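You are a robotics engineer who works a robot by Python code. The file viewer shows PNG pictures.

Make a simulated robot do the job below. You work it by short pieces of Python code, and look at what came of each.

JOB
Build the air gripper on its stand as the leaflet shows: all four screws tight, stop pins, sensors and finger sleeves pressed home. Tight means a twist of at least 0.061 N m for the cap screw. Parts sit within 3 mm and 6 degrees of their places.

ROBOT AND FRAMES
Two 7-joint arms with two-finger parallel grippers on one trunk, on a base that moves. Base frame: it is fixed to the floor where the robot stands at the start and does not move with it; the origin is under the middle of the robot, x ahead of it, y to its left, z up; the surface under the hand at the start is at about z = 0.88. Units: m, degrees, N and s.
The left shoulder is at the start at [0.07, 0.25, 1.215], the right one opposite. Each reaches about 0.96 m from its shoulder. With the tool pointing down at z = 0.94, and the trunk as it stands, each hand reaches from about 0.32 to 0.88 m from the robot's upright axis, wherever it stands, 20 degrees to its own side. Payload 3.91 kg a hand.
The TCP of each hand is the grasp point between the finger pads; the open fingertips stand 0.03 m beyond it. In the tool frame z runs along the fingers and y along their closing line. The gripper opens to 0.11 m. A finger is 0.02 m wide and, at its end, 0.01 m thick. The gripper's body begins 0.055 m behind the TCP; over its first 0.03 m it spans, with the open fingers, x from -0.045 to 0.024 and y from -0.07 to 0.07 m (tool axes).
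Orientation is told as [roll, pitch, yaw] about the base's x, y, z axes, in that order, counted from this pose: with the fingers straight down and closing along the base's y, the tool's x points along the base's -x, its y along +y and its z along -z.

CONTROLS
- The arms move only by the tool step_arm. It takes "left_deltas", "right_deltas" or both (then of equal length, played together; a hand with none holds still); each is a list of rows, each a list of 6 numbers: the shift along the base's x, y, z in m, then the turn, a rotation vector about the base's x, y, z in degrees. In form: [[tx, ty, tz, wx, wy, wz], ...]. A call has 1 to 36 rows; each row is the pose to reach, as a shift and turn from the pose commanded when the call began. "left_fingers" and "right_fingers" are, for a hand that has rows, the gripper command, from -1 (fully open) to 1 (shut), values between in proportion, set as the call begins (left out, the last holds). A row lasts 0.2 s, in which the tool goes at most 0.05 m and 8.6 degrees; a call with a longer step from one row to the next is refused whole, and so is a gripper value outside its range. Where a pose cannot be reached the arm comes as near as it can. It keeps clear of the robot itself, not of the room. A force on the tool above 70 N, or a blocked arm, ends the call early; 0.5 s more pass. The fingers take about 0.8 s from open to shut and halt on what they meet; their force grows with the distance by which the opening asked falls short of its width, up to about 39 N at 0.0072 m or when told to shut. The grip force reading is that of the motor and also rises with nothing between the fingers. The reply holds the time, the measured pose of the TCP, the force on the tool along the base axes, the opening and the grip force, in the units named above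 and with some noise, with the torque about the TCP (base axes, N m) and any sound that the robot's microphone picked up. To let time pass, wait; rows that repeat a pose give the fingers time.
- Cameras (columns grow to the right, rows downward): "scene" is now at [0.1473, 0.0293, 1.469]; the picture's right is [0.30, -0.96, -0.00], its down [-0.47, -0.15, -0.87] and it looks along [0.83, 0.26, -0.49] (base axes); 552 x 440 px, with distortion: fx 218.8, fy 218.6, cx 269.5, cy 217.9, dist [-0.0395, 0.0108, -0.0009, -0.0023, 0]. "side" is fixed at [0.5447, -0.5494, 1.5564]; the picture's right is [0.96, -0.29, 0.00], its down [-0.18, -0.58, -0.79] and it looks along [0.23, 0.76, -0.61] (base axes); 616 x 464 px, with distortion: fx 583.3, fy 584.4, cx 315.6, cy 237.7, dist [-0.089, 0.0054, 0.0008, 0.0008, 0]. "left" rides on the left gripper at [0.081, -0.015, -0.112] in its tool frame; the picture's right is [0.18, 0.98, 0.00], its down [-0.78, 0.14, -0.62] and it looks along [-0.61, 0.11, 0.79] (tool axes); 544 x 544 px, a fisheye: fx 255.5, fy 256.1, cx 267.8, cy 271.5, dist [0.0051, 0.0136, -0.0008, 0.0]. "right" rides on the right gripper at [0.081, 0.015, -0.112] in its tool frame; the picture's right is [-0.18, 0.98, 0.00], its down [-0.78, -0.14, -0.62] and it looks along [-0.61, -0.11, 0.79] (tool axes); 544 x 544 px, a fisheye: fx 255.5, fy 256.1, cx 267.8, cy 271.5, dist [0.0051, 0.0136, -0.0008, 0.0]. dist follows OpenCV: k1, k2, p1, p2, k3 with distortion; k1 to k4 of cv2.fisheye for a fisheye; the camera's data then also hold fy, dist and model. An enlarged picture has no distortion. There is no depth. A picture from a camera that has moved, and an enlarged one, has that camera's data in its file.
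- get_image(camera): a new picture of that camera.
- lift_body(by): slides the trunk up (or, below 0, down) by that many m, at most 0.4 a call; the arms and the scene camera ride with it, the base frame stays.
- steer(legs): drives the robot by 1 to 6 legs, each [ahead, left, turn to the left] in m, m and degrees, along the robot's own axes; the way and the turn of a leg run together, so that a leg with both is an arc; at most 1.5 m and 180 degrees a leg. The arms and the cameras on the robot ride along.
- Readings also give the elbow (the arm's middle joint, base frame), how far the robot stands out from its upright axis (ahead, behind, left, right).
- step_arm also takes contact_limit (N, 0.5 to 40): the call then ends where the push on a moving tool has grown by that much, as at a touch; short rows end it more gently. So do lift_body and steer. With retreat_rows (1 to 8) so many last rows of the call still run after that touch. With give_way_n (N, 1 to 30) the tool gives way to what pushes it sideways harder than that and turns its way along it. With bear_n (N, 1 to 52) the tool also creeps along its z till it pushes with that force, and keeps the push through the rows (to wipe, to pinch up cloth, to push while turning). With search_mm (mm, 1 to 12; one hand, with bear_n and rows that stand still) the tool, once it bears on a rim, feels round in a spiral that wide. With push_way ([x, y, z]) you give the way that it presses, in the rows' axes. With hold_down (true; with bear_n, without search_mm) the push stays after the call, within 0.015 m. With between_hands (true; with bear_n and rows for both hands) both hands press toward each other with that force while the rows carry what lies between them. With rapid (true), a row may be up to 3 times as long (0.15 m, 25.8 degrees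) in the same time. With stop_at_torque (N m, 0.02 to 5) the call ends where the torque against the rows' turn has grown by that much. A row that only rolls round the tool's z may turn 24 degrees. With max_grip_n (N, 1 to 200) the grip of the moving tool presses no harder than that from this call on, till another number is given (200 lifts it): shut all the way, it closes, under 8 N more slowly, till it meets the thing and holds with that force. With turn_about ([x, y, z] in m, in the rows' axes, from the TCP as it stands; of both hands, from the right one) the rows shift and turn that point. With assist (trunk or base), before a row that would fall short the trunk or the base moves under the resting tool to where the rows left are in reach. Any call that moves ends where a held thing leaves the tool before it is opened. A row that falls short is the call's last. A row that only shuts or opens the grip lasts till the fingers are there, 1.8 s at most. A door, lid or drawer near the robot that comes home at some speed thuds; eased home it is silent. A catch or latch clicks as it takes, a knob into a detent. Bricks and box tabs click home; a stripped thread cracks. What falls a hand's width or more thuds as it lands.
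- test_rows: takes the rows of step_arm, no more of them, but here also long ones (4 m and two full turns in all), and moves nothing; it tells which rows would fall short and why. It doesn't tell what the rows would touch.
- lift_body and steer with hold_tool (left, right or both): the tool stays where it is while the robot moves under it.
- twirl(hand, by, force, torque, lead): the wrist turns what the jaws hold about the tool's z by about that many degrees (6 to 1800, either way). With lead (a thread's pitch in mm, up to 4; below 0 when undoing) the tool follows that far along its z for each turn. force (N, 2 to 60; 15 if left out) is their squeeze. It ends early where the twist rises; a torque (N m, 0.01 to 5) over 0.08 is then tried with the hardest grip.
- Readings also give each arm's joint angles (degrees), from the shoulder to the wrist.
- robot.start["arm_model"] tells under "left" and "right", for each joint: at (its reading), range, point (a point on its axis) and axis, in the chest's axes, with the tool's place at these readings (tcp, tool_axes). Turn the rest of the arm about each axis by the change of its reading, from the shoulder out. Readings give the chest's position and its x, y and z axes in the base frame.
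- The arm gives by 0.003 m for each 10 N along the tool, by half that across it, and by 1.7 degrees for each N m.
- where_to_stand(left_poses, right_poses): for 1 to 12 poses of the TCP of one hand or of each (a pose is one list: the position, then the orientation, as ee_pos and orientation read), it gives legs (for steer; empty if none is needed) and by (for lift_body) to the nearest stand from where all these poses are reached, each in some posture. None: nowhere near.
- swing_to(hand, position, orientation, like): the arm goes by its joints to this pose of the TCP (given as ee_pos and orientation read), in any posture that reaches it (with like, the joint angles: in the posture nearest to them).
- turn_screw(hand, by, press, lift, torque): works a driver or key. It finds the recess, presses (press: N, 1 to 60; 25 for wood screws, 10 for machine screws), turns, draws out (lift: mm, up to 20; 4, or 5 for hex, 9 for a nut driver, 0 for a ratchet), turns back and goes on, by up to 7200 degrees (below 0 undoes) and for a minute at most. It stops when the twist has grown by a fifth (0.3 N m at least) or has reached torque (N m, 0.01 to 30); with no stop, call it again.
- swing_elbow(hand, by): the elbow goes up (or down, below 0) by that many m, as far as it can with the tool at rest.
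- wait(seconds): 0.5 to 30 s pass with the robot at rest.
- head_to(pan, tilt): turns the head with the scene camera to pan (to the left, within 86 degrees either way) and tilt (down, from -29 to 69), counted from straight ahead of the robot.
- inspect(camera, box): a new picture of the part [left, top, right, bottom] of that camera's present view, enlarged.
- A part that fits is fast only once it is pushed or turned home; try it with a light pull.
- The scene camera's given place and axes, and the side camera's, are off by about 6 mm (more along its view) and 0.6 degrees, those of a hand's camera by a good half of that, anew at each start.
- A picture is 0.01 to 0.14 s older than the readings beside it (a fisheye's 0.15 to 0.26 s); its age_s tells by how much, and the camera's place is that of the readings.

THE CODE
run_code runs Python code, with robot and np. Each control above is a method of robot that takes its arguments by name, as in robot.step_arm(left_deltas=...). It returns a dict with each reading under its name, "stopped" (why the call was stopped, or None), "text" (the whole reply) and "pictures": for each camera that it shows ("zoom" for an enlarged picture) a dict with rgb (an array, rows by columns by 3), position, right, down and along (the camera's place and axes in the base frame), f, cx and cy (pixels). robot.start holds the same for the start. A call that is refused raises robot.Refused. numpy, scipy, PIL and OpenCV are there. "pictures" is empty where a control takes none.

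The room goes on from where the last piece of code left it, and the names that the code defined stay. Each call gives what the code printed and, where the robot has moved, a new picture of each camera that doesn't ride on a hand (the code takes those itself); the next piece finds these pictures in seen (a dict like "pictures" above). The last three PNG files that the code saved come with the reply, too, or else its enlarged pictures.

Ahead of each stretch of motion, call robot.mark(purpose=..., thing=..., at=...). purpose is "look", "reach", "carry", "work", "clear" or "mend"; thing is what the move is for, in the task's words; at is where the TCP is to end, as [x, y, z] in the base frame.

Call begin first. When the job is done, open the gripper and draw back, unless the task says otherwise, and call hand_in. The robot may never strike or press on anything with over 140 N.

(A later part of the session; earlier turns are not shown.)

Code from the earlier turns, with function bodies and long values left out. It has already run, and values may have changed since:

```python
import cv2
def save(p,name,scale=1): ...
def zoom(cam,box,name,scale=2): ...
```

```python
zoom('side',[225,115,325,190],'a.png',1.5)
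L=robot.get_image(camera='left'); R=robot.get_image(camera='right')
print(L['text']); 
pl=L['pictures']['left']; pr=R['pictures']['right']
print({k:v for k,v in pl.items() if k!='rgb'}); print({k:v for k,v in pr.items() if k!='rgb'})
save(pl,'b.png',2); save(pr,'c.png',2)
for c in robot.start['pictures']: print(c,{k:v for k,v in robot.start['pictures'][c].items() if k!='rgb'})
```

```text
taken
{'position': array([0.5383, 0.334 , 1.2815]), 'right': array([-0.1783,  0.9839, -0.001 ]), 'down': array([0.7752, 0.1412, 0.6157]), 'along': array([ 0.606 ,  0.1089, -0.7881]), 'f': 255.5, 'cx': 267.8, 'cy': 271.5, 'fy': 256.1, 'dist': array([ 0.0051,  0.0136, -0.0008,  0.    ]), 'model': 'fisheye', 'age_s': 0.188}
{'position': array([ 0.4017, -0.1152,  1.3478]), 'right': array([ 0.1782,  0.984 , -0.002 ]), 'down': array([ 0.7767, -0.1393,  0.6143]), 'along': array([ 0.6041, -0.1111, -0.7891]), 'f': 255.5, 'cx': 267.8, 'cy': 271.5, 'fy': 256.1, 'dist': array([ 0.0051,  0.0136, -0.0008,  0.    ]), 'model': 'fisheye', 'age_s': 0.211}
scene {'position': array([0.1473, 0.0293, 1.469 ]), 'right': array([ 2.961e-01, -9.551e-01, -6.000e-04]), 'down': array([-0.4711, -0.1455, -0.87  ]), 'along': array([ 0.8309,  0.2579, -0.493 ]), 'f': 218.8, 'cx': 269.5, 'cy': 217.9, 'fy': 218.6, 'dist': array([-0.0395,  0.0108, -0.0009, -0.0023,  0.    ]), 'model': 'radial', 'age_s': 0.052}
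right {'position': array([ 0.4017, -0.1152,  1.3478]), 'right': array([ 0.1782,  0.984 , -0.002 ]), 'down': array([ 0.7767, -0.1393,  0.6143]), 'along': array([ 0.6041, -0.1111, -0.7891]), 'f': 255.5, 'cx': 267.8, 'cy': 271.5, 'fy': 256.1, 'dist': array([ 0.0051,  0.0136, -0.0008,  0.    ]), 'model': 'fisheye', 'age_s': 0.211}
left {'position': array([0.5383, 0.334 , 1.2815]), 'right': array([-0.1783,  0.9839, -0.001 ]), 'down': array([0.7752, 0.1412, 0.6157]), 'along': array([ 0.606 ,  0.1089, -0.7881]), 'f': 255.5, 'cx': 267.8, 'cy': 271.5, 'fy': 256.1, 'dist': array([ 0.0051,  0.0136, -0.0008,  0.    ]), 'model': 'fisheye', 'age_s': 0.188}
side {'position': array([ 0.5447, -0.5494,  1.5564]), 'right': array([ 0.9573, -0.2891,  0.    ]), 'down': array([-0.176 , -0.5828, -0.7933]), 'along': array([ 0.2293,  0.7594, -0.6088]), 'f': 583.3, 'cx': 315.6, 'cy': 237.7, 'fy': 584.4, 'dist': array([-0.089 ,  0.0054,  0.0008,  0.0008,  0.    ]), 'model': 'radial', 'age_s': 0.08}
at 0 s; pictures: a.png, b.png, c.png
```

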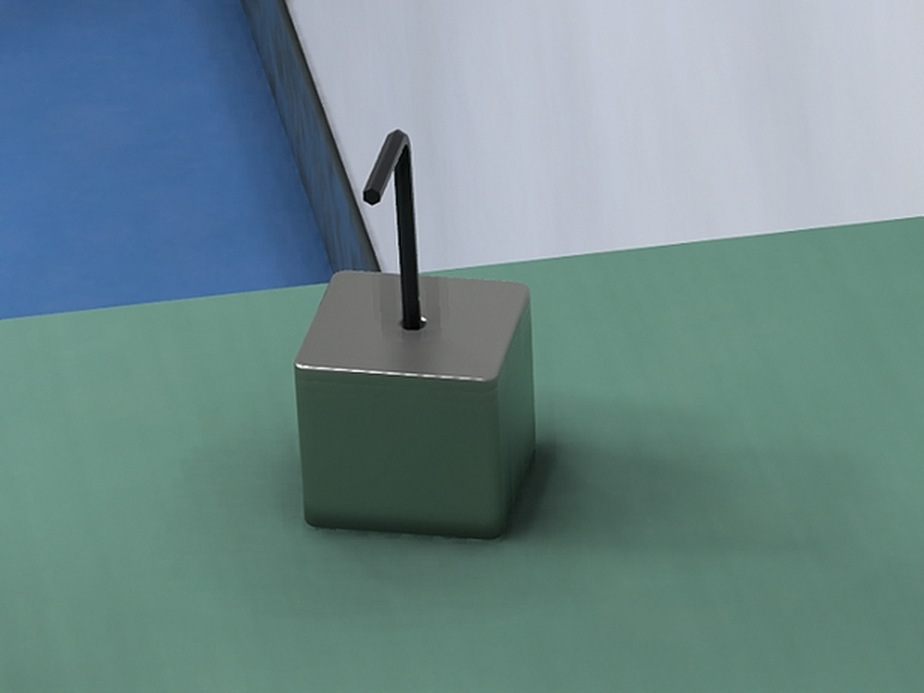

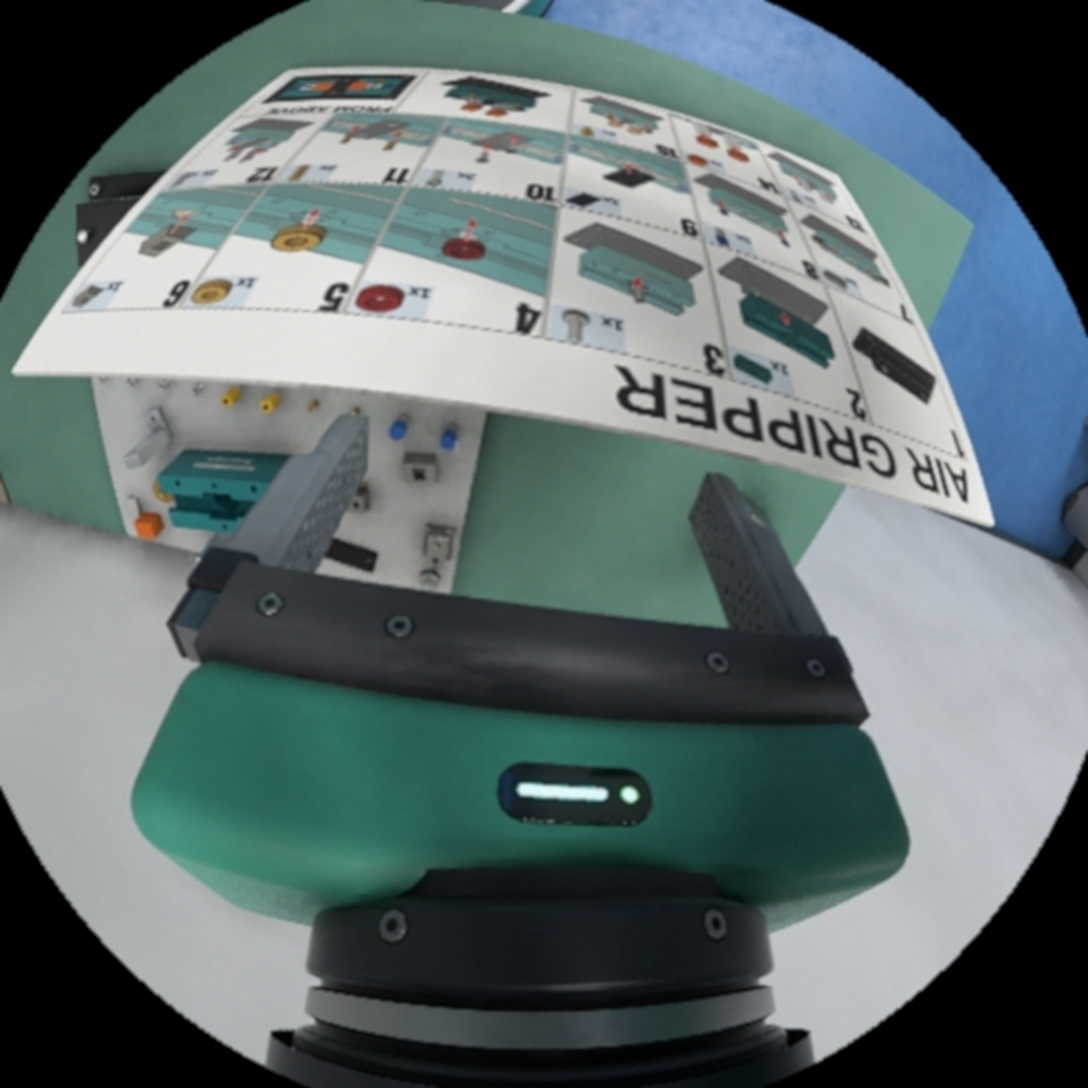

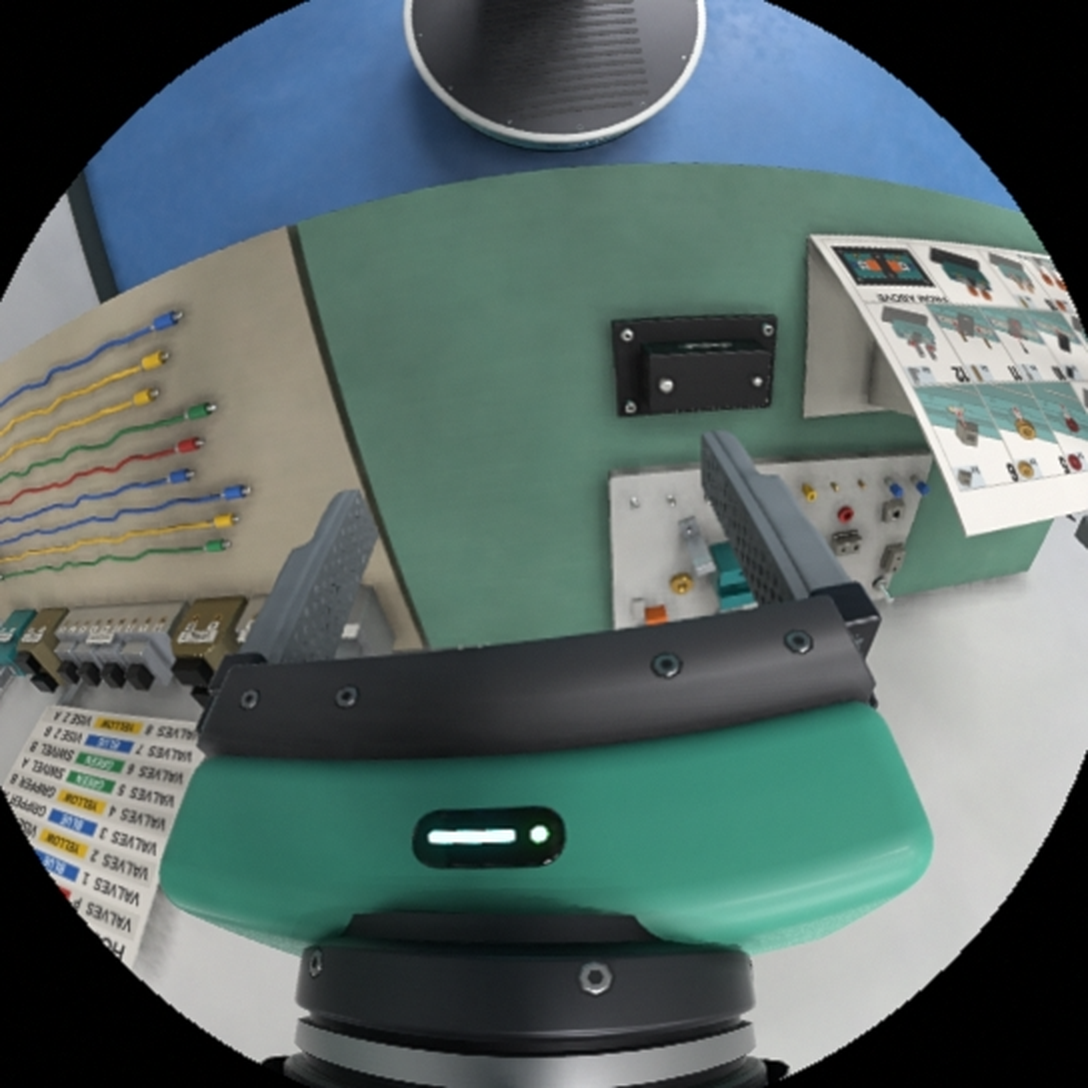

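```python
import pickle, time
from scipy.spatial.transform import Rotation as Rot
from scipy.optimize import least_squares
np.set_printoptions(precision=4,suppress=True,linewidth=160)
def camR(p):
    M=np.array([p['right'],p['down'],p['along']],float).T
    U,_,Vt=np.linalg.svd(M); return U@Vt
def ray_c(p,u,v):
    f=p['f']; fy=p.get('fy',f); K=np.array([[f,0,p['cx']],[0,fy,p['cy']],[0,0,1.]])
    m=p.get('model')
    if m=='fisheye':
        x=(u-p['cx'])/f; y=(v-p['cy'])/fy; td=np.hypot(x,y); k=p['dist']; t=td
        for _ in range(20): t=td/(1+k[0]*t**2+k[1]*t**4+k[2]*t**6+k[3]*t**8)
        d=np.array([np.sin(t)*x/max(td,1e-9),np.sin(t)*y/max(td,1e-9),np.cos(t)])
    elif m=='radial':
        q=cv2.undistortPoints(np.array([[[u,v]]],float),K,np.array(p['dist']))[0,0]; d=np.array([q[0],q[1],1])
    else: d=np.array([(u-p['cx'])/f,(v-p['cy'])/fy,1])
    return d/np.linalg.norm(d)
def proj_c(p,Xc):
    Xc=np.atleast_2d(Xc); f=p['f']; fy=p.get('fy',f); m=p.get('model')
    if m=='fisheye':
        r=np.hypot(Xc[:,0],Xc[:,1]); t=np.arctan2(r,Xc[:,2]); k=p['dist']
        td=t*(1+k[0]*t**2+k[1]*t**4+k[2]*t**6+k[3]*t**8); x=td*Xc[:,0]/r; y=td*Xc[:,1]/r
    else:
        x=Xc[:,0]/Xc[:,2]; y=Xc[:,1]/Xc[:,2]
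        if m=='radial':
            k1,k2,p1,p2,k3=p['dist']; r2=x*x+y*y; s=1+k1*r2+k2*r2**2+k3*r2**3
            x,y=x*s+2*p1*x*y+p2*(r2+2*x*x), y*s+p1*(r2+2*y*y)+2*p2*x*y
    return np.c_[f*x+p['cx'],fy*y+p['cy']]
CAL={c:np.zeros(6) for c in ['left','right','side','scene']}  # camera-frame shift, rotvec
def pose(p,cal=None):
    c=CAL[p['cam']] if cal is None else cal
    R=camR(p); return np.array(p['position'])+R@c[:3], R@Rot.from_rotvec(c[3:]).as_matrix()
def ray(p,u,v):
    o,R=pose(p); return o,R@ray_c(p,u,v)
def proj(p,X,cal=None):
    o,R=pose(p,cal); return proj_c(p,(np.atleast_2d(X)-o)@R)
def onz(p,u,v,z):
    o,d=ray(p,u,v); return o+d*(z-o[2])/d[2]
def tri(obs):
    A=np.zeros((3,3)); b=np.zeros(3); rs=[]
    for p,u,v in obs:
        o,d=ray(p,u,v); M=np.eye(3)-np.outer(d,d); A+=M; b+=M@o; rs.append((o,M))
    X=np.linalg.solve(A,b); return X,[round(1000*np.linalg.norm(M@(X-o)),2) for o,M in rs]
P={}
def zoom(cam,box,name=None,scale=2,key=None):
    r=robot.inspect(camera=cam,box=[int(round(b)) for b in box]); z=dict(r['pictures']['zoom']); z['cam']=cam
    if name: save(z,name,scale)
    if key: P[key]=z
    return z
def full(cam,key=None):
    z=dict(robot.get_image(camera=cam)['pictures'][cam]); z['cam']=cam
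    if key: P[key]=z
    return z
for c in ['scene','side','left','right']: full(c,c+'0')
z=zoom('scene',[270,238,362,312],'a.png',2,'sc_tray')
z=zoom('scene',[268,285,360,359],'b.png',2,'sc_stand')
z=zoom('right',[298,135,398,235],'c.png',2,'r0_stand'); print({k:v for k,v in z.items() if k!='rgb'},z['rgb'].shape)
```

```text
{'position': array([ 0.4017, -0.1152,  1.3478]), 'right': array([ 0.1782,  0.984 , -0.002 ]), 'down': array([ 0.7767, -0.1393,  0.6143]), 'along': array([ 0.6041, -0.1111, -0.7891]), 'f': 1074.4, 'cx': -126.3, 'cy': 698.5, 'age_s': 0.211, 'cam': 'right'} (544, 544, 3)
at 0 s; pictures: a.png, b.png, c.png
```

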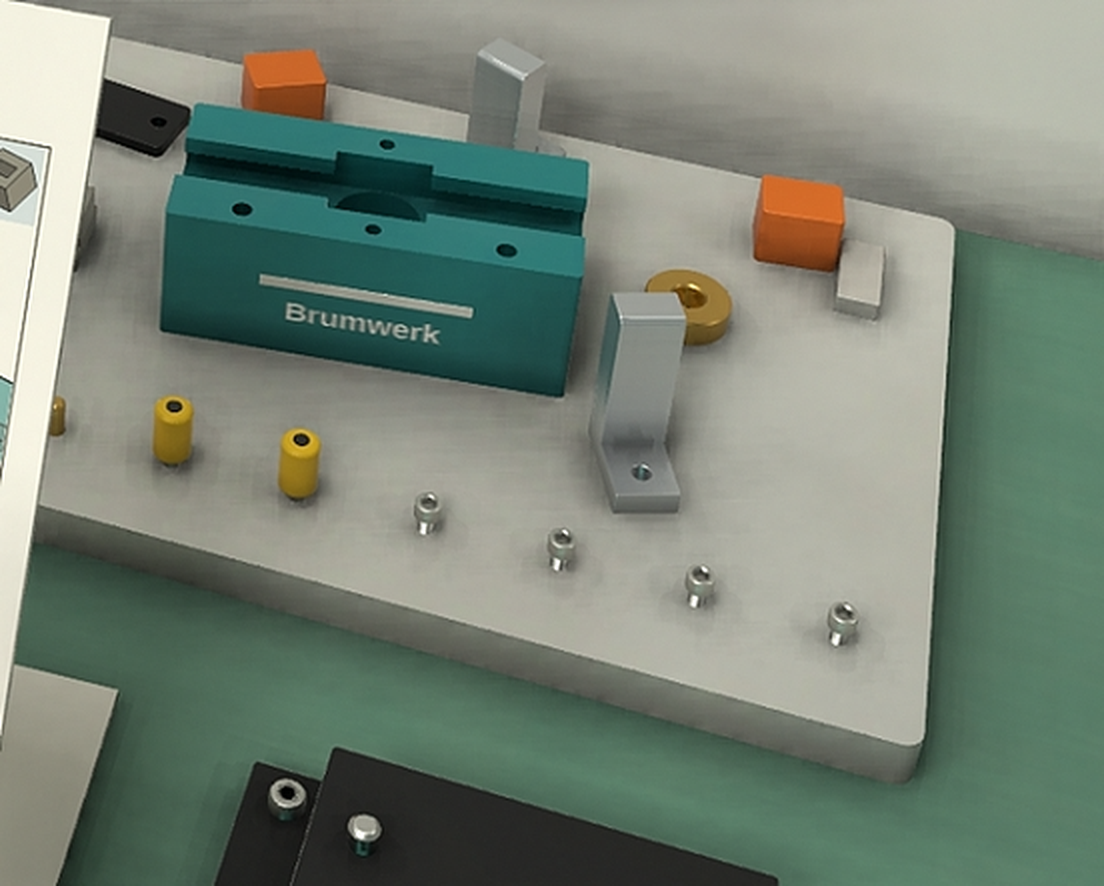

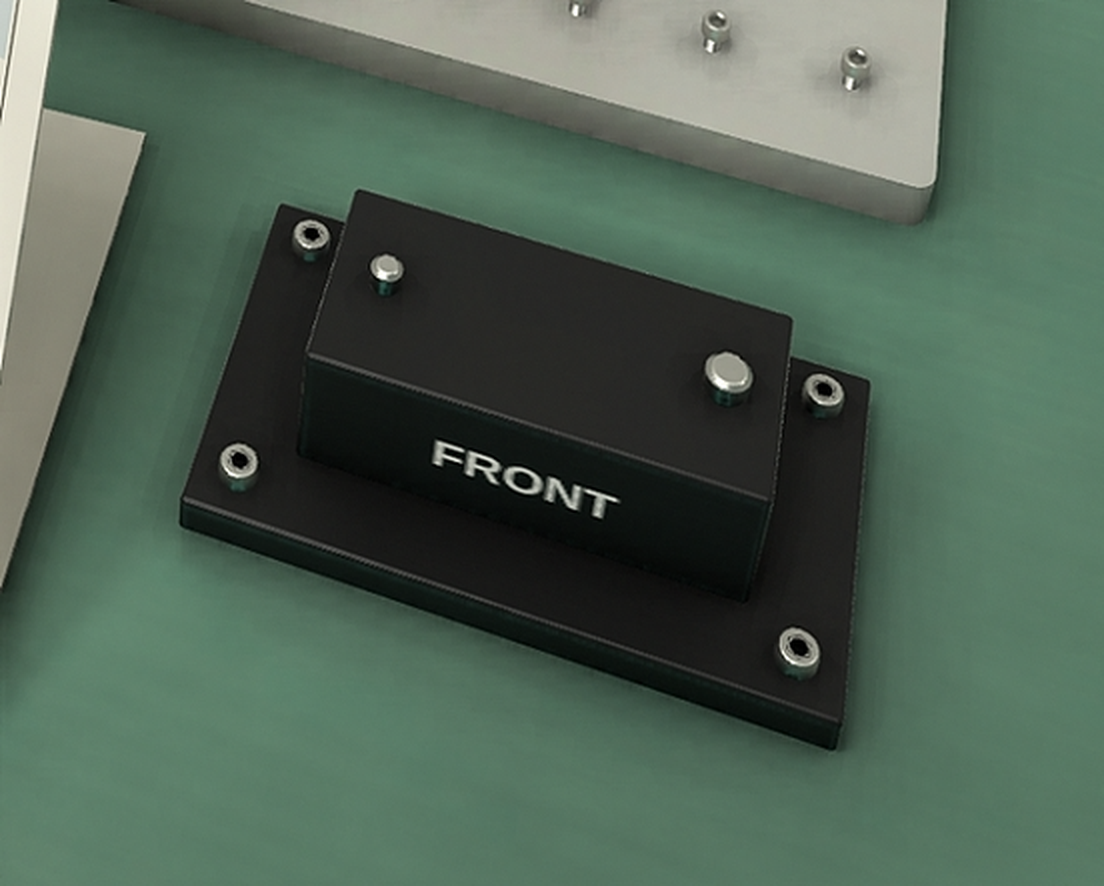

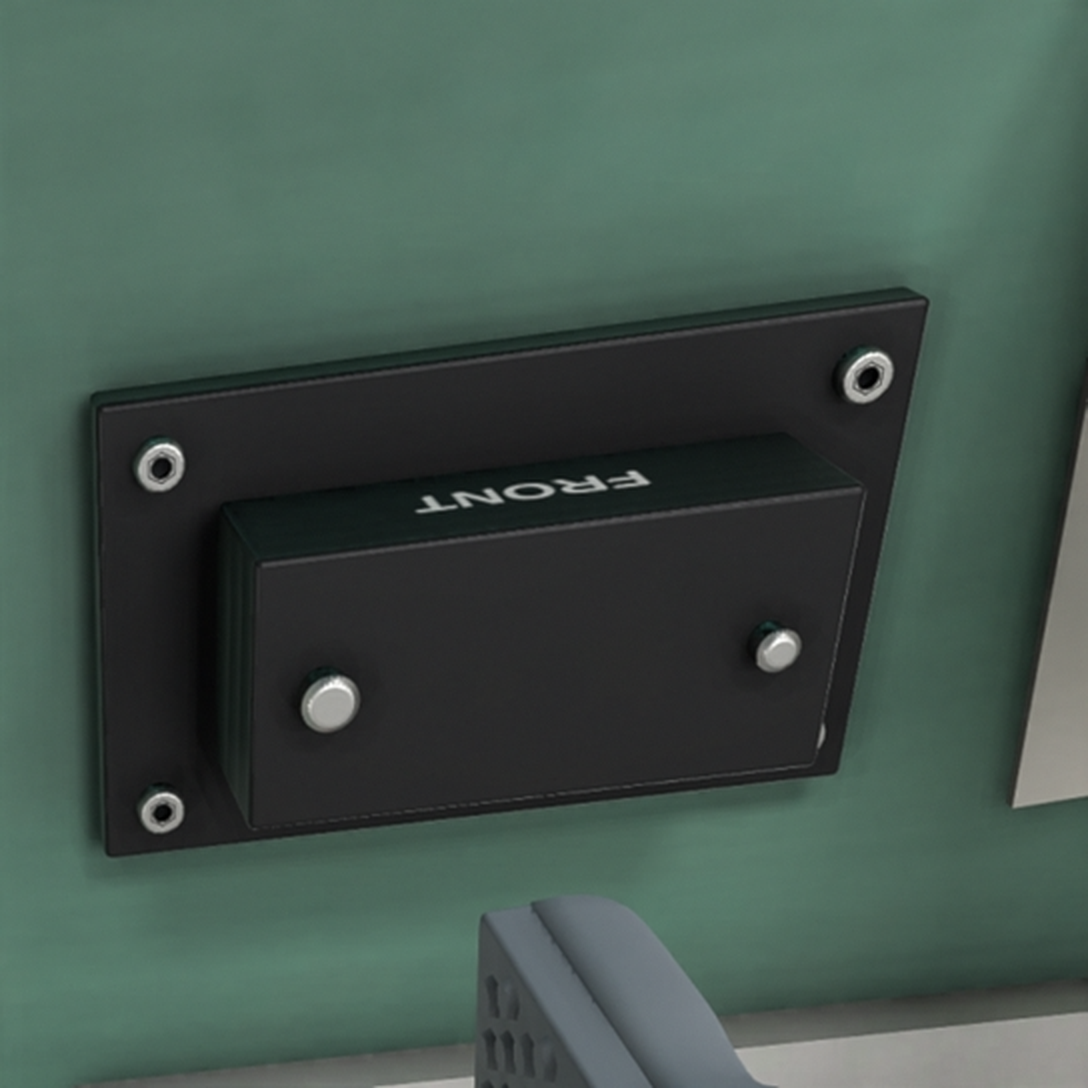

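```python
zoom('side',[255,195,415,315],None,2,'sd_far')
zoom('side',[290,290,470,425],None,2,'sd_near')
zoom('side',[160,315,300,440],None,2,'sd_stand')
zoom('side',[225,115,325,190],None,1.5,'sd_key')
zoom('right',[295,222,395,322],'a.png',2,'r0_trayA')
zoom('right',[385,215,475,305],'b.png',2,'r0_trayB')
zoom('left',[150,190,260,300],'c.png',2,'l0_trayB')
```

```text
at 0 s; pictures: a.png, b.png, c.png
```

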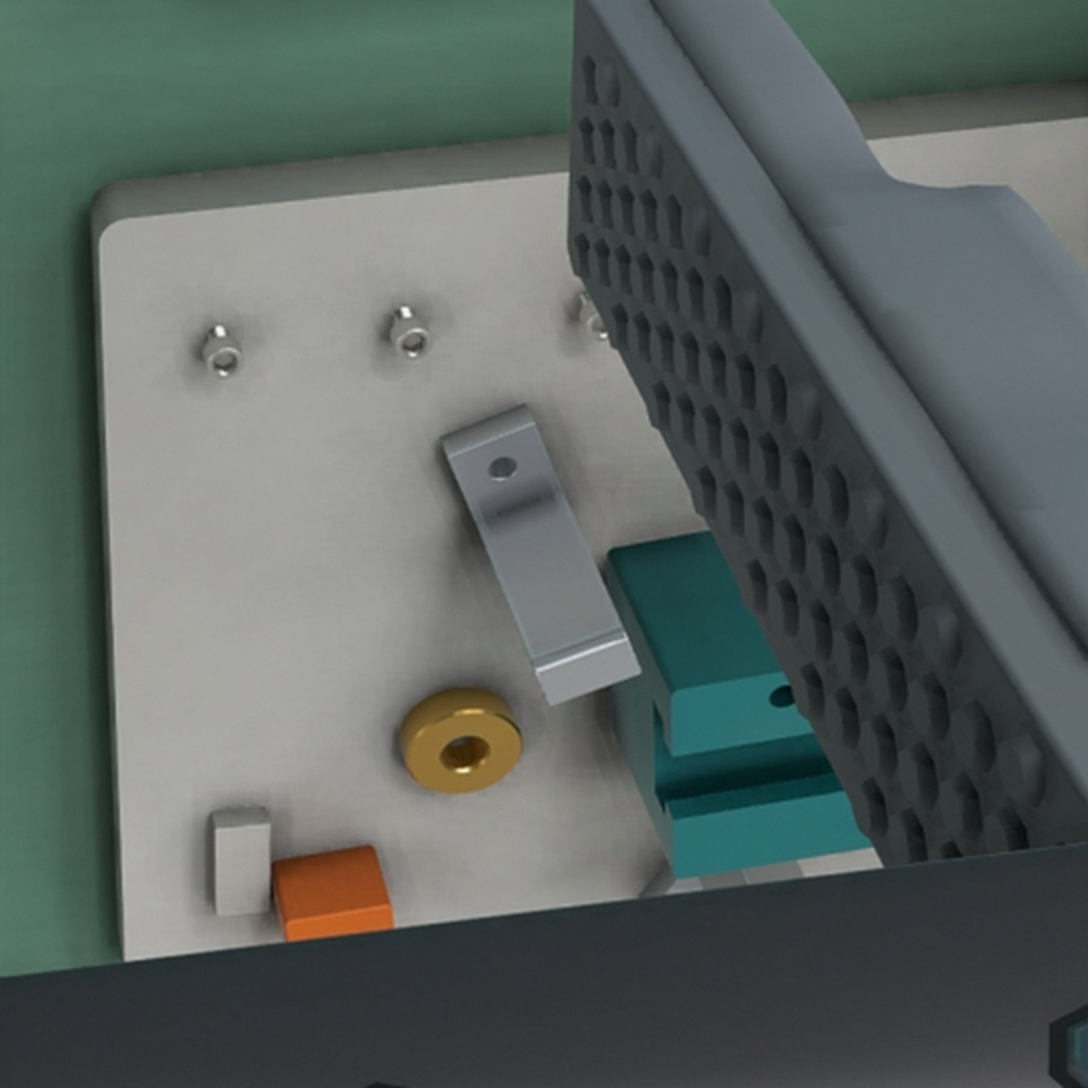

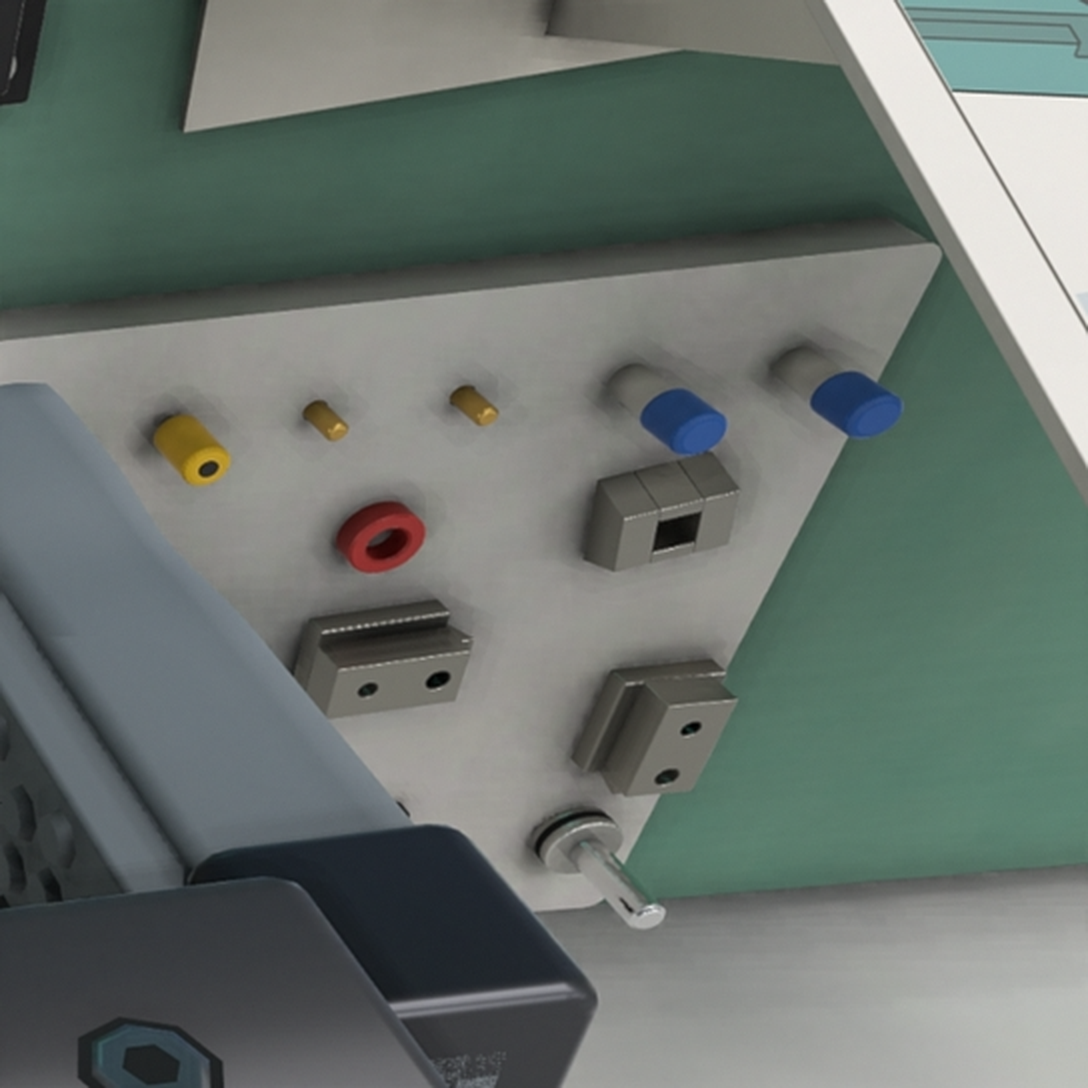

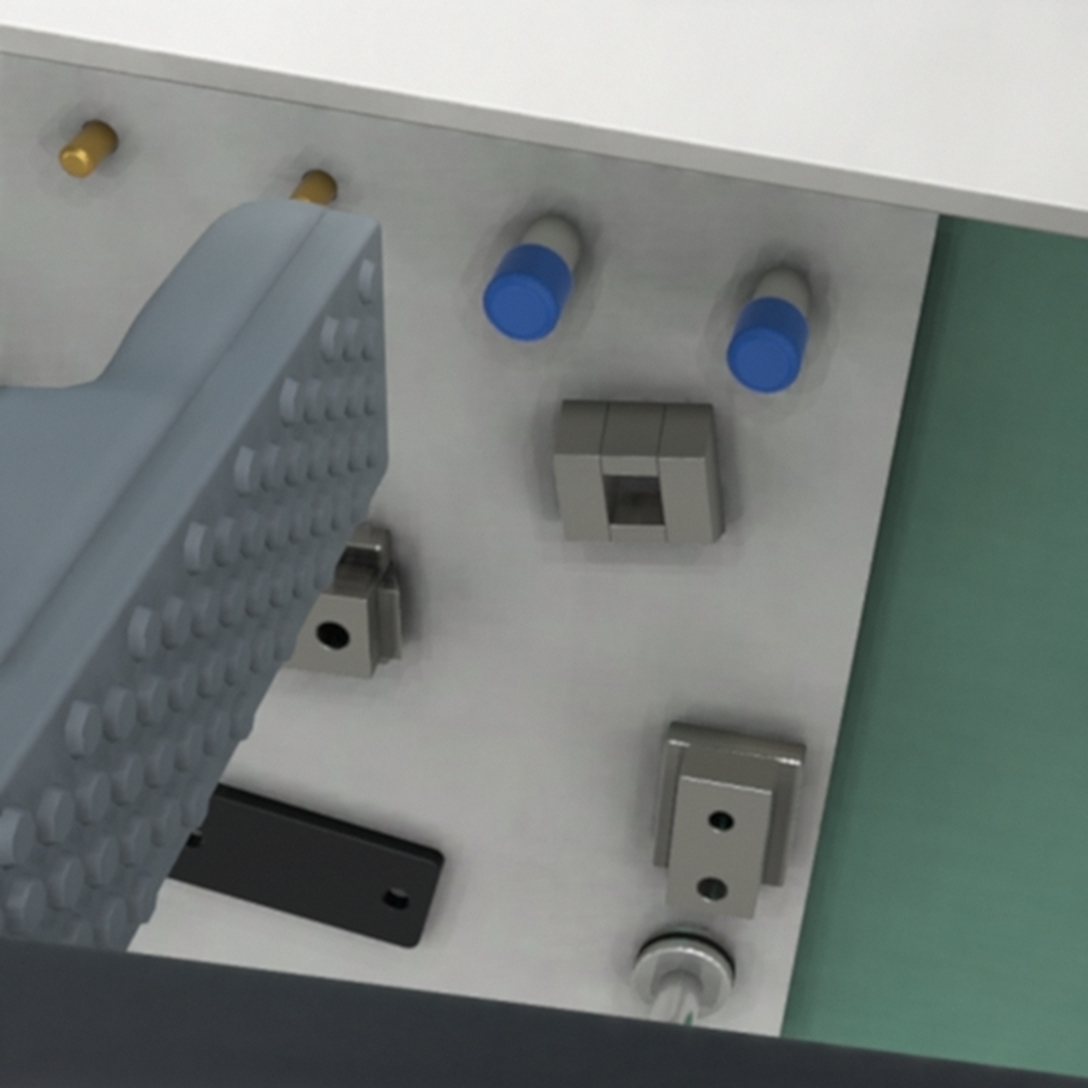

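```python
zoom('left',[45,175,160,290],'a.png',2,'l0_trayA')
zoom('left',[335,220,425,310],'b.png',2,'l0_key')
zoom('side',[395,315,470,385],'c.png',1.5,'sd_block')
```

```text
at 0 s; pictures: a.png, b.png, c.png
```

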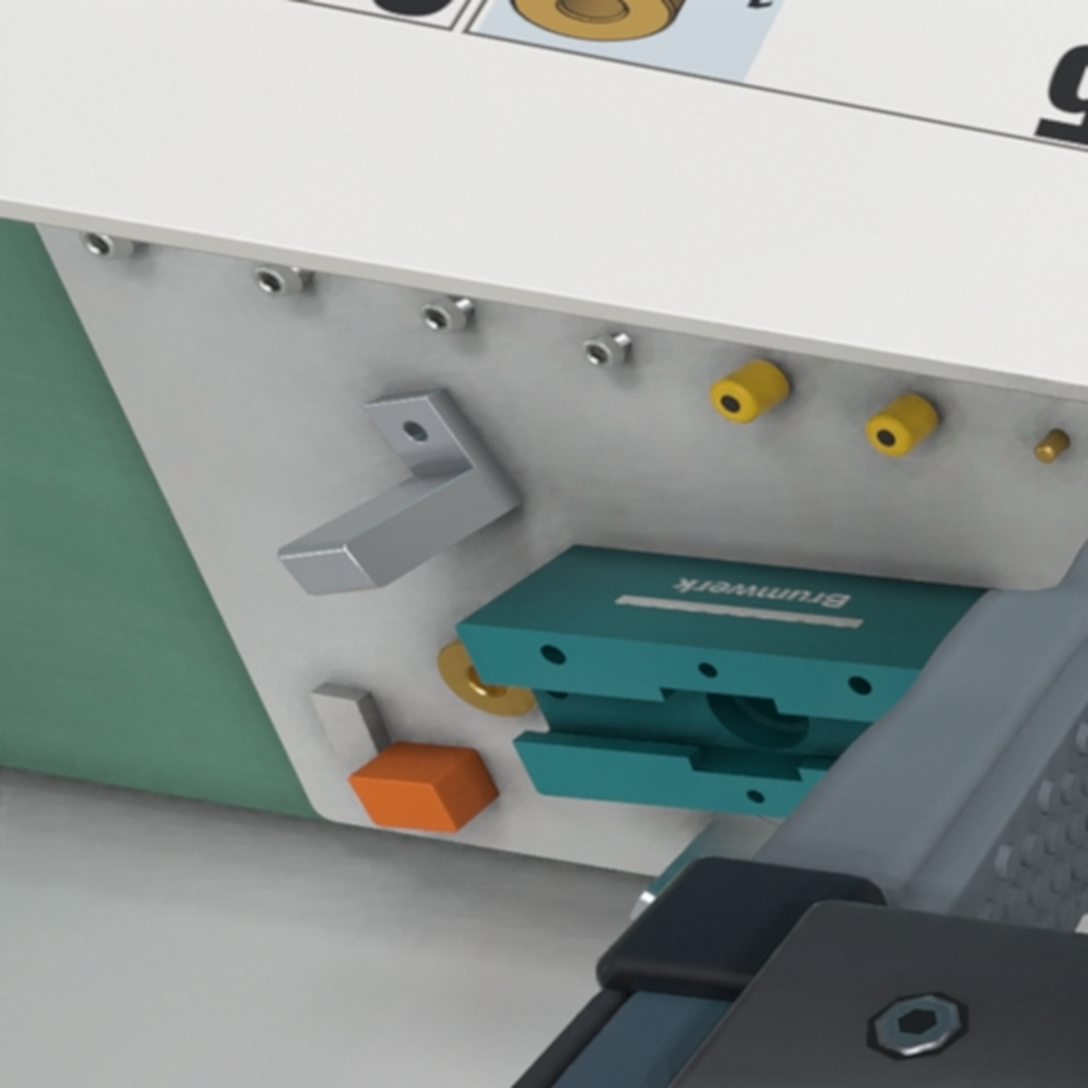

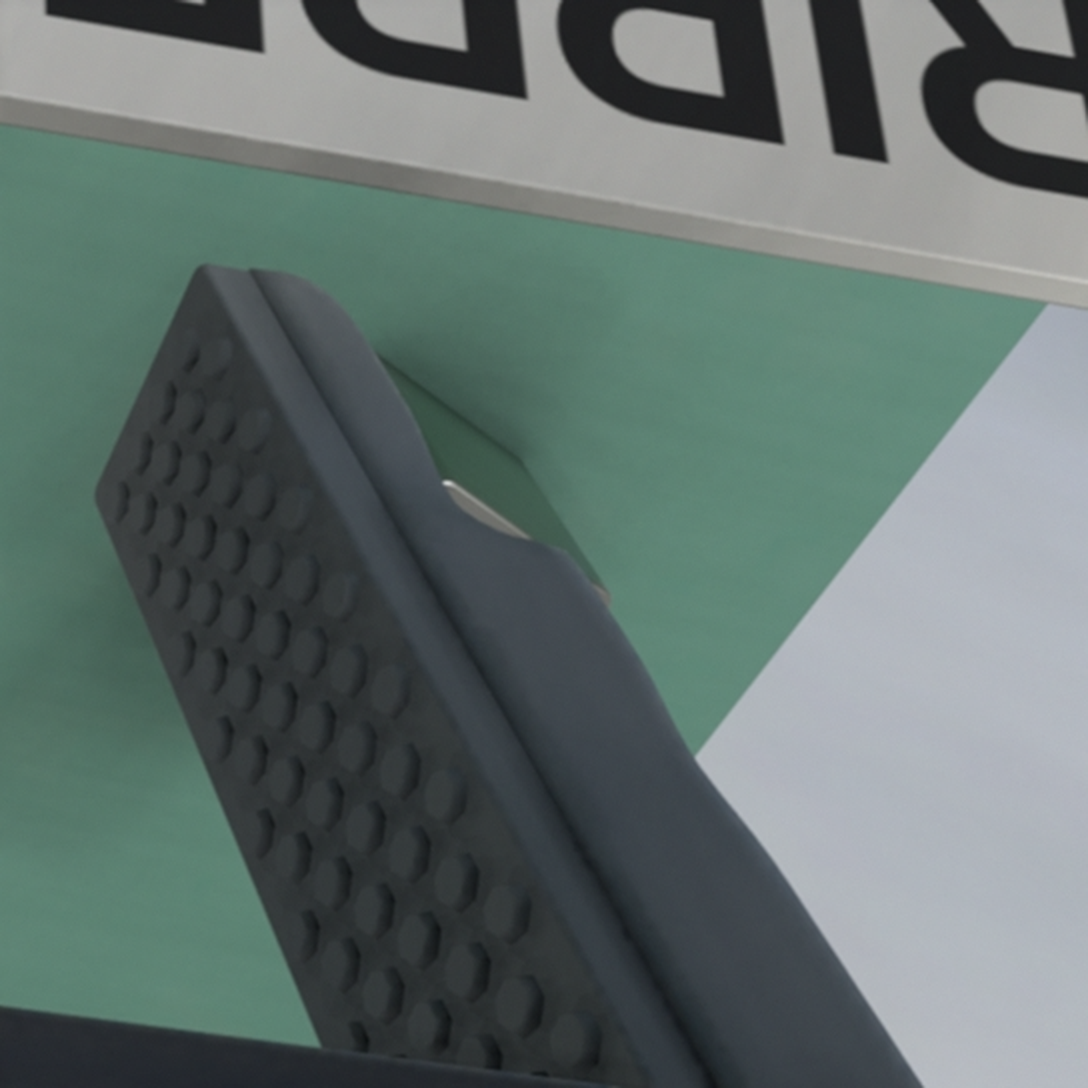

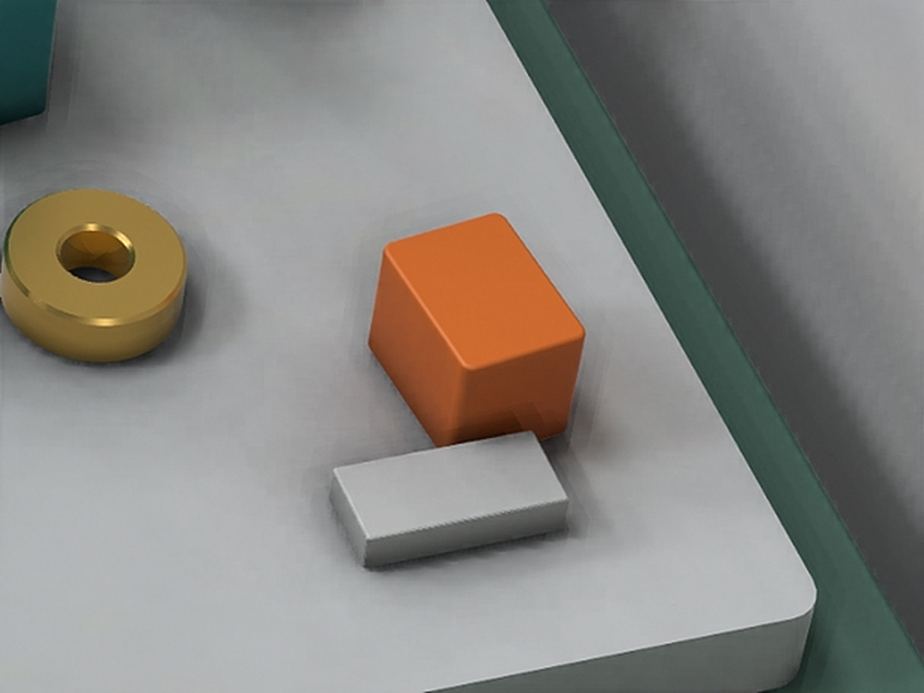

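```python
OBS=[]
def add(key,d,scale=2,sig=0.7):
    global OBS
    OBS=[o for o in OBS if not (o[0]==key and o[1] in d)]
    for n,(U,V) in d.items(): OBS.append((key,n,(U+.5)/scale-.5,(V+.5)/scale-.5,sig))
add('sd_stand',dict(pinS=(490,122),pinL=(532,445),bFL=(327,199),bBL=(670,141),bFR=(373,737),bBR=(762,661),tFL=(357,122),tBL=(619,79),tFR=(400,552),tBR=(688,499),s4=(1177,73)))
add('sc_stand',dict(pinS=(386,266),pinL=(729,370),bBL=(311,234),bFL=(239,460),bBR=(825,389),bFR=(799,648),tBL=(358,190),tFL=(307,353),tBR=(793,317),tFR=(771,497)))
add('r0_stand',dict(pinS=(779,651),pinL=(331,704),bFR=(161,467),bFL=(869,376),bBR=(162,812),tFR=(259,565),tFL=(864,487),tBR=(251,828),tBL=(815,764)))
add('sd_near',dict(s4=(114,236),s3=(154,362),s2=(197,500),s1=(243,648),sen1=(77,82),brass=(715,341),f1h=(340,403),f2h=(872,109),hSR=(443,75),hPR=(561,144)))
add('sc_tray',dict(s4=(429,503),s3=(562,538),s2=(701,576),s1=(843,613),sen1=(302,440),sen2=(175,407),hSL=(242,209),hCF=(373,230),hSR=(507,250),hCB=(387,144),f1h=(641,471),covR=(158,122)))
add('r0_trayA',dict(s1=(224,361),s2=(412,341),f1h=(502,467),brass=(465,752)))
add('r0_trayB',dict(sen2=(208,468),d1=(336,430),d2=(485,414),st1=(701,430),st2=(874,412),red=(385,541),wedge=(677,532),jAs=(368,689),jAb=(438,680),jBs=(691,728),jBb=(666,776),pis=(648,915)))
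add('sd_far',dict(st2=(176,238),st1=(209,341),d2=(246,513),d1=(279,620),sen2=(313,696),sen1=(353,823),red=(437,523),wedge=(373,318),jBs=(623,197),jBb=(698,187),jAb=(595,409),jAs=(622,459),pis=(857,105),covL=(903,380),covR=(932,499),hSL=(613,557),hCF=(690,683),hSR=(771,816),hCB=(890,632),hPL=(680,537),hPR=(905,894)))
add('l0_trayB',dict(d1=(76,161),st1=(521,306),st2=(763,360),wedge=(634,499),jAb=(333,635),jBs=(721,820),jBb=(712,888),covL=(397,898)))
add('l0_trayA',dict(s1=(98,244),s2=(269,280),s3=(436,317),s4=(598,352),sen1=(730,403),sen2=(886,438),d1=(1045,452),f1h=(415,431),hSR=(553,654),hCF=(707,669),hSL=(860,685),hCB=(755,796)))
W={}
def bundle(verbose=True,extra=None):
    cams=['left','right','side','scene']
    names=sorted({o[1] for o in OBS}); ok=[]
    for n in names:
        ob=[(P[o[0]],o[2],o[3]) for o in OBS if o[1]==n]
        pos=np.array([q[0]['position'] for q in ob])
        if len(ob)>1 and np.ptp(pos,axis=0).max()>0.02:
            ok.append(n); W[n]=tri(ob)[0]
    idx={n:i for i,n in enumerate(ok)}
    keys=sorted({o[0] for o in OBS if o[1] in idx})
    grp={k:[o for o in OBS if o[0]==k and o[1] in idx] for k in keys}
    shots=sorted({P[k].get('shot',P[k]['cam']+'0') for k in keys if P[k]['cam']!='side'}); si={s:i for i,s in enumerate(shots)}
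    x0=np.r_[np.concatenate([CAL[c] for c in cams]),np.zeros(6*len(shots)),np.concatenate([W[n] for n in ok])]
    ns=24+6*len(shots)
    def res(x,detail=False):
        X=x[ns:].reshape(-1,3); out=[]; det=[]
        for k in keys:
            p=P[k]; c=x[6*cams.index(p['cam']):][:6].copy()
            if p['cam']!='side': c+=x[24+6*si[p.get('shot',p['cam']+'0')]:][:6]
            g=grp[k]; uv=proj(p,X[[idx[o[1]] for o in g]],c)
            e=(uv-np.array([[o[2],o[3]] for o in g])); out.append((e/np.array([[o[4]] for o in g])).ravel())
            det+= [(k,o[1],ee) for o,ee in zip(g,e)]
        for i,c in enumerate(cams):
            s=0.6 if c in('left','right') else 1
            out.append(x[6*i:6*i+6]/(s*np.array([.004,.004,.006,.007,.007,.007])))
        out.append((x[24:ns].reshape(-1,6)/np.array([.0003]*3+[.001]*3)).ravel())
        if extra: out.append(extra({c:x[6*i:6*i+6] for i,c in enumerate(cams)},{n:X[i] for n,i in idx.items()}))
        return det if detail else np.concatenate(out)
    s=least_squares(res,x0,x_scale=1e-3,loss='soft_l1',f_scale=2)
    for i,c in enumerate(cams): CAL[c]=s.x[6*i:6*i+6]
    for n in ok: W[n]=s.x[ns:].reshape(-1,3)[idx[n]]
    det=res(s.x,True); e=np.array([np.linalg.norm(d[2]) for d in det])
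    global SHOT,COV; SHOT={k:s.x[24+6*i:][:6] for k,i in si.items()}; COV=np.linalg.inv(s.jac.T@s.jac)
    print('rms px',np.sqrt((e**2).mean()).round(2),'worst',[(det[i][0],det[i][1],e[i].round(1)) for i in np.argsort(-e)[:5]])
    sd=np.sqrt(np.diag(COV))
    for i,c in enumerate(cams): print(c,(CAL[c][:3]*1e3).round(2),np.degrees(CAL[c][3:]).round(2),' sd',(sd[6*i:6*i+3]*1e3).round(2),np.degrees(sd[6*i+3:6*i+6]).round(2))
    if verbose:
        for n in ok: print(n,W[n],(sd[ns+3*idx[n]:][:3]*1e3).round(1))
bundle()
```

```text
rms px 0.53 worst [('r0_trayB', 'red', np.float64(1.8)), ('sd_far', 'red', np.float64(1.8)), ('r0_trayB', 'st2', np.float64(1.6)), ('r0_stand', 'tBL', np.float64(1.5)), ('r0_trayB', 'st1', np.float64(1.1))]
left [-0.95  0.67 -0.4 ] [ 0.01 -0.08 -0.13]  sd [2.23 1.97 2.49] [0.19 0.19 0.15]
right [ 1.52 -2.36  0.95] [0.07 0.18 0.15]  sd [1.92 1.84 2.28] [0.17 0.17 0.15]
side [ 2.7  -0.9  -0.12] [ 0.09 -0.09  0.02]  sd [2.99 2.58 3.89] [0.17 0.18 0.17]
scene [ 1.71 -1.2  -6.41] [ 0.02  0.74 -0.33]  sd [2.67 2.39 2.84] [0.18 0.21 0.19]
bBL [0.6083 0.0787 0.897 ] [2.5 2.1 3.5]
bBR [ 0.6005 -0.057   0.8975] [2.4 2.2 3.4]
bFL [0.5366 0.0829 0.8974] [2.3 2.  3.5]
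bFR [ 0.5286 -0.0527  0.8975] [2.3 2.1 3.4]
brass [ 0.8332 -0.0112  0.9061] [3.2 2.3 3.6]
covL [0.8876 0.2234 0.9008] [3.6 2.5 3.9]
covR [0.8777 0.1797 0.9009] [3.5 2.5 3.8]
d1 [0.7213 0.1749 0.9073] [2.8 2.2 3.6]
d2 [0.7235 0.2126 0.9073] [2.9 2.4 3.8]
f1h [ 0.7486 -0.0027  0.9045] [2.9 2.2 3.5]
hCB [0.8309 0.0919 0.946 ] [3.2 2.2 3.4]
hCF [0.7862 0.0891 0.9459] [3.  2.1 3.4]
hSL [0.7837 0.1312 0.946 ] [3.  2.2 3.4]
hSR [0.7887 0.0474 0.946 ] [3.  2.1 3.3]
jAb [0.8082 0.217  0.9152] [3.2 2.3 3.7]
jAs [0.8084 0.198  0.915 ] [3.2 2.4 3.7]
jBb [0.8598 0.2937 0.9149] [3.5 2.6 3.9]
jBs [0.8406 0.2945 0.9152] [3.4 2.6 3.9]
pinL [ 0.5661 -0.0288  0.9389] [2.3 2.1 3.2]
pinS [0.5711 0.0549 0.9383] [2.3 2.  3.3]
pis [0.8984 0.2883 0.9349] [3.7 2.8 3.8]
red [0.7644 0.1986 0.9049] [3.  2.5 3.9]
s1 [ 0.7074 -0.062   0.9071] [2.7 2.2 3.5]
s2 [ 0.7095 -0.0223  0.9071] [2.7 2.2 3.5]
s3 [0.7119 0.0178 0.9073] [2.7 2.1 3.5]
s4 [0.7142 0.0574 0.9069] [2.7 2.1 3.5]
sen1 [0.7168 0.0971 0.9184] [2.7 2.1 3.4]
sen2 [0.7192 0.137  0.9184] [2.8 2.1 3.5]
st1 [0.7258 0.2549 0.9249] [2.8 2.3 3.6]
st2 [0.7284 0.2965 0.9248] [2.9 2.5 3.7]
tBL [0.5985 0.0669 0.9308] [2.4 2.  3.3]
tBR [ 0.5917 -0.0438  0.9319] [2.3 2.1 3.3]
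tFL [0.5456 0.0696 0.9315] [2.3 2.  3.3]
tFR [ 0.5395 -0.0406  0.9325] [2.2 2.1 3.2]
wedge [0.7705 0.2728 0.9092] [3.1 2.4 3.8]
at 0 s; pictures: none, as the robot has not moved
```

```python
print('leaf TR',tri([(P['scene0'],279,239),(P['right0'],484,267),(P['left0'],6.5,186),(P['side0'],206,183)]))
print('leaf TL',tri([(P['scene0'],147,217),(P['left0'],496.5,262.5),(P['side0'],176,69)]))
print('leaf BR',tri([(P['scene0'],263,350),(P['right0'],405,118),(P['side0'],131,335)]))
print('leaf foot',onz(P['side0'],249,313,0.884))
for uv in [(339,137),(470,375),(528,463),(240,149)]: print('table edge',onz(P['side0'],*uv,0.884))
for uv in [(90,306),(230,378),(380,435),(420,274)]: print('table scene',onz(P['scene0'],*uv,0.884))
for uv in [(261,233),(308,410),(468,376),(380,216)]: print('tray',onz(P['side0'],*uv,0.897))
k=P['sd_key']; s=1.5
b0=onz(k,305/s,525/s,0.884); b1=onz(k,500/s,538/s,0.884); print(b0,b1)
for h in [0.92,0.925,0.93,0.935]: print(h,onz(k,296/s,365/s,h),onz(k,497/s,379/s,h),onz(k,413/s,322/s,h))
print(robot.start['text'])
```

```text
leaf TR (array([0.5982, 0.1333, 1.1434]), [np.float64(2.33), np.float64(1.86), np.float64(0.54), np.float64(3.84)])
leaf TL (array([0.599 , 0.558 , 1.1404]), [np.float64(2.06), np.float64(0.11), np.float64(2.05)])
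leaf BR (array([0.4491, 0.1297, 0.8905]), [np.float64(0.85), np.float64(0.88), np.float64(0.78)])
leaf foot [0.6381 0.1316 0.884 ]
table edge [0.9724 0.6665 0.884 ]
table edge [ 0.9213 -0.0884  0.884 ]
table edge [ 0.9241 -0.2403  0.884 ]
table edge [0.7276 0.6779 0.884 ]
table scene [0.4163 0.7001 0.884 ]
table scene [0.3648 0.1845 0.884 ]
table scene [ 0.3564 -0.1507  0.884 ]
table scene [ 0.8977 -0.3611  0.884 ]
tray [0.7009 0.3207 0.897 ]
tray [ 0.6751 -0.0864  0.897 ]
tray [ 0.9104 -0.0981  0.897 ]
tray [0.9361 0.3073 0.897 ]
[0.7459 0.5627 0.884 ] [0.7899 0.543  0.884 ]
0.92 [0.7491 0.577  0.92  ] [0.7939 0.5563 0.92  ] [0.781  0.5896 0.92  ]
0.925 [0.7475 0.5682 0.925 ] [0.792  0.5476 0.925 ] [0.7791 0.5807 0.925 ]
0.93 [0.7459 0.5593 0.93  ] [0.79   0.5389 0.93  ] [0.7773 0.5717 0.93  ]
0.935 [0.7443 0.5505 0.935 ] [0.7881 0.5302 0.935 ] [0.7755 0.5628 0.935 ]
time: 0.0
left_ee_pos: [0.6189, 0.3501, 1.1691]
left_orientation: [0.1, 0.1, 0.0]
left_ft_force: [-0.1, -0.1, 0.1]
left_torque: [-0.01, 0.02, 0.03]
left_width: 0.1102
left_grip_force: 0.0
left_joint angles: [88.4, 50.7, -65.4, 90.3, -91.1, 113.2, -140.8]
left_elbow: [0.3406, 0.5462, 1.2148]
right_ee_pos: [0.4835, -0.1292, 1.2354]
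right_orientation: [0.0, 0.1, 0.0]
right_ft_force: [0.0, 0.2, -0.1]
right_torque: [0.0, -0.01, 0.03]
right_width: 0.11
right_grip_force: 0.1
right_joint angles: [112.6, 37.1, -83.8, 109.8, -66.1, 101.9, -103.8]
right_elbow: [0.3726, -0.4747, 1.3436]
trunk travel left (down, up): [-0.65, 0.29]
robot x, y, heading: [-0.0008, -0.0014, 0.3]
stands out: [0.676, 0.29, 0.632, 0.546]
chest position: [0.0063, 0.0017, 1.2146]
chest axes: [[1.0, 0.0, -0.004], [0.0, 1.0, -0.0006], [0.004, 0.0006, 1.0]]
head pan, tilt: [17.2, 29.3]
at 0 s; pictures: none, as the robot has not moved
```

```python
print('wall floor',onz(k,352/s,275/s,0.0),onz(k,243/s,5/s,0.0), 'skirting top',[ (h,onz(k,380/s,268/s,h),onz(k,287/s,2/s,h)) for h in (0.08,0.1)])
print('leg foot',onz(P['scene0'],168,409,0.0))
zoom('scene',[90,300,380,440],'a.png',2,'sc_under')
zoom('right',[190,0,370,110],'b.png',2,'r0_base')
for h in (0.1,0.15,0.2,0.25,0.3): print(h,onz(P['right0'],277,74,h),onz(P['right0'],277,70,h),onz(P['right0'],202,8,h),onz(P['right0'],353,8,h))
for uv in [(200,95),(280,83),(340,81),(420,86)]: print('edge',onz(P['right0'],*uv,0.884))
for pz in ([[0.898,0.288,0.945,0,0,0]],[[0.898,0.288,0.945,0,-20,0]],[[0.898,0.288,0.945,0,-30,0]]):
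    try: print(robot.where_to_stand(left_poses=pz)['text'])
    except Exception as e: print(e)
```

```text
wall floor [1.0961 2.3025 0.    ] [1.1085 2.6875 0.    ] skirting top [(0.08, array([1.0852, 2.1595, 0.08  ]), array([1.107 , 2.5174, 0.08  ])), (0.1, array([1.0779, 2.1228, 0.1   ]), array([1.0994, 2.4759, 0.1   ]))]
leg foot [0.4593 0.675  0.    ]
0.1 [ 0.2787 -0.0477  0.1   ] [ 0.2599 -0.0444  0.1   ] [-0.119  -0.3069  0.1   ] [-0.0174  0.3449  0.1   ]
0.15 [ 0.2836 -0.0503  0.15  ] [ 0.2655 -0.0471  0.15  ] [-0.0981 -0.2991  0.15  ] [-0.0006  0.3265  0.15  ]
0.2 [ 0.2885 -0.0529  0.2   ] [ 0.2712 -0.0499  0.2   ] [-0.0773 -0.2913  0.2   ] [0.0162 0.3081 0.2   ]
0.25 [ 0.2934 -0.0556  0.25  ] [ 0.2768 -0.0527  0.25  ] [-0.0564 -0.2836  0.25  ] [0.033  0.2897 0.25  ]
0.3 [ 0.2983 -0.0582  0.3   ] [ 0.2825 -0.0555  0.3   ] [-0.0355 -0.2758  0.3   ] [0.0497 0.2713 0.3   ]
edge [ 0.3627 -0.222   0.884 ]
edge [ 0.3719 -0.0869  0.884 ]
edge [0.379  0.0142 0.884 ]
edge [0.3869 0.1691 0.884 ]
legs: [[0.075, 0.0, 0.0], [0.0, 0.0, -60.0]]
by: 0.0
legs: [[0.075, 0.0, 0.0], [0.0, 0.0, -30.0]]
by: 0.0
legs: [[0.075, 0.0, 0.0], [0.0, 0.0, -15.0]]
by: 0.0
at 0 s; pictures: scene, side, a.png, b.png
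```

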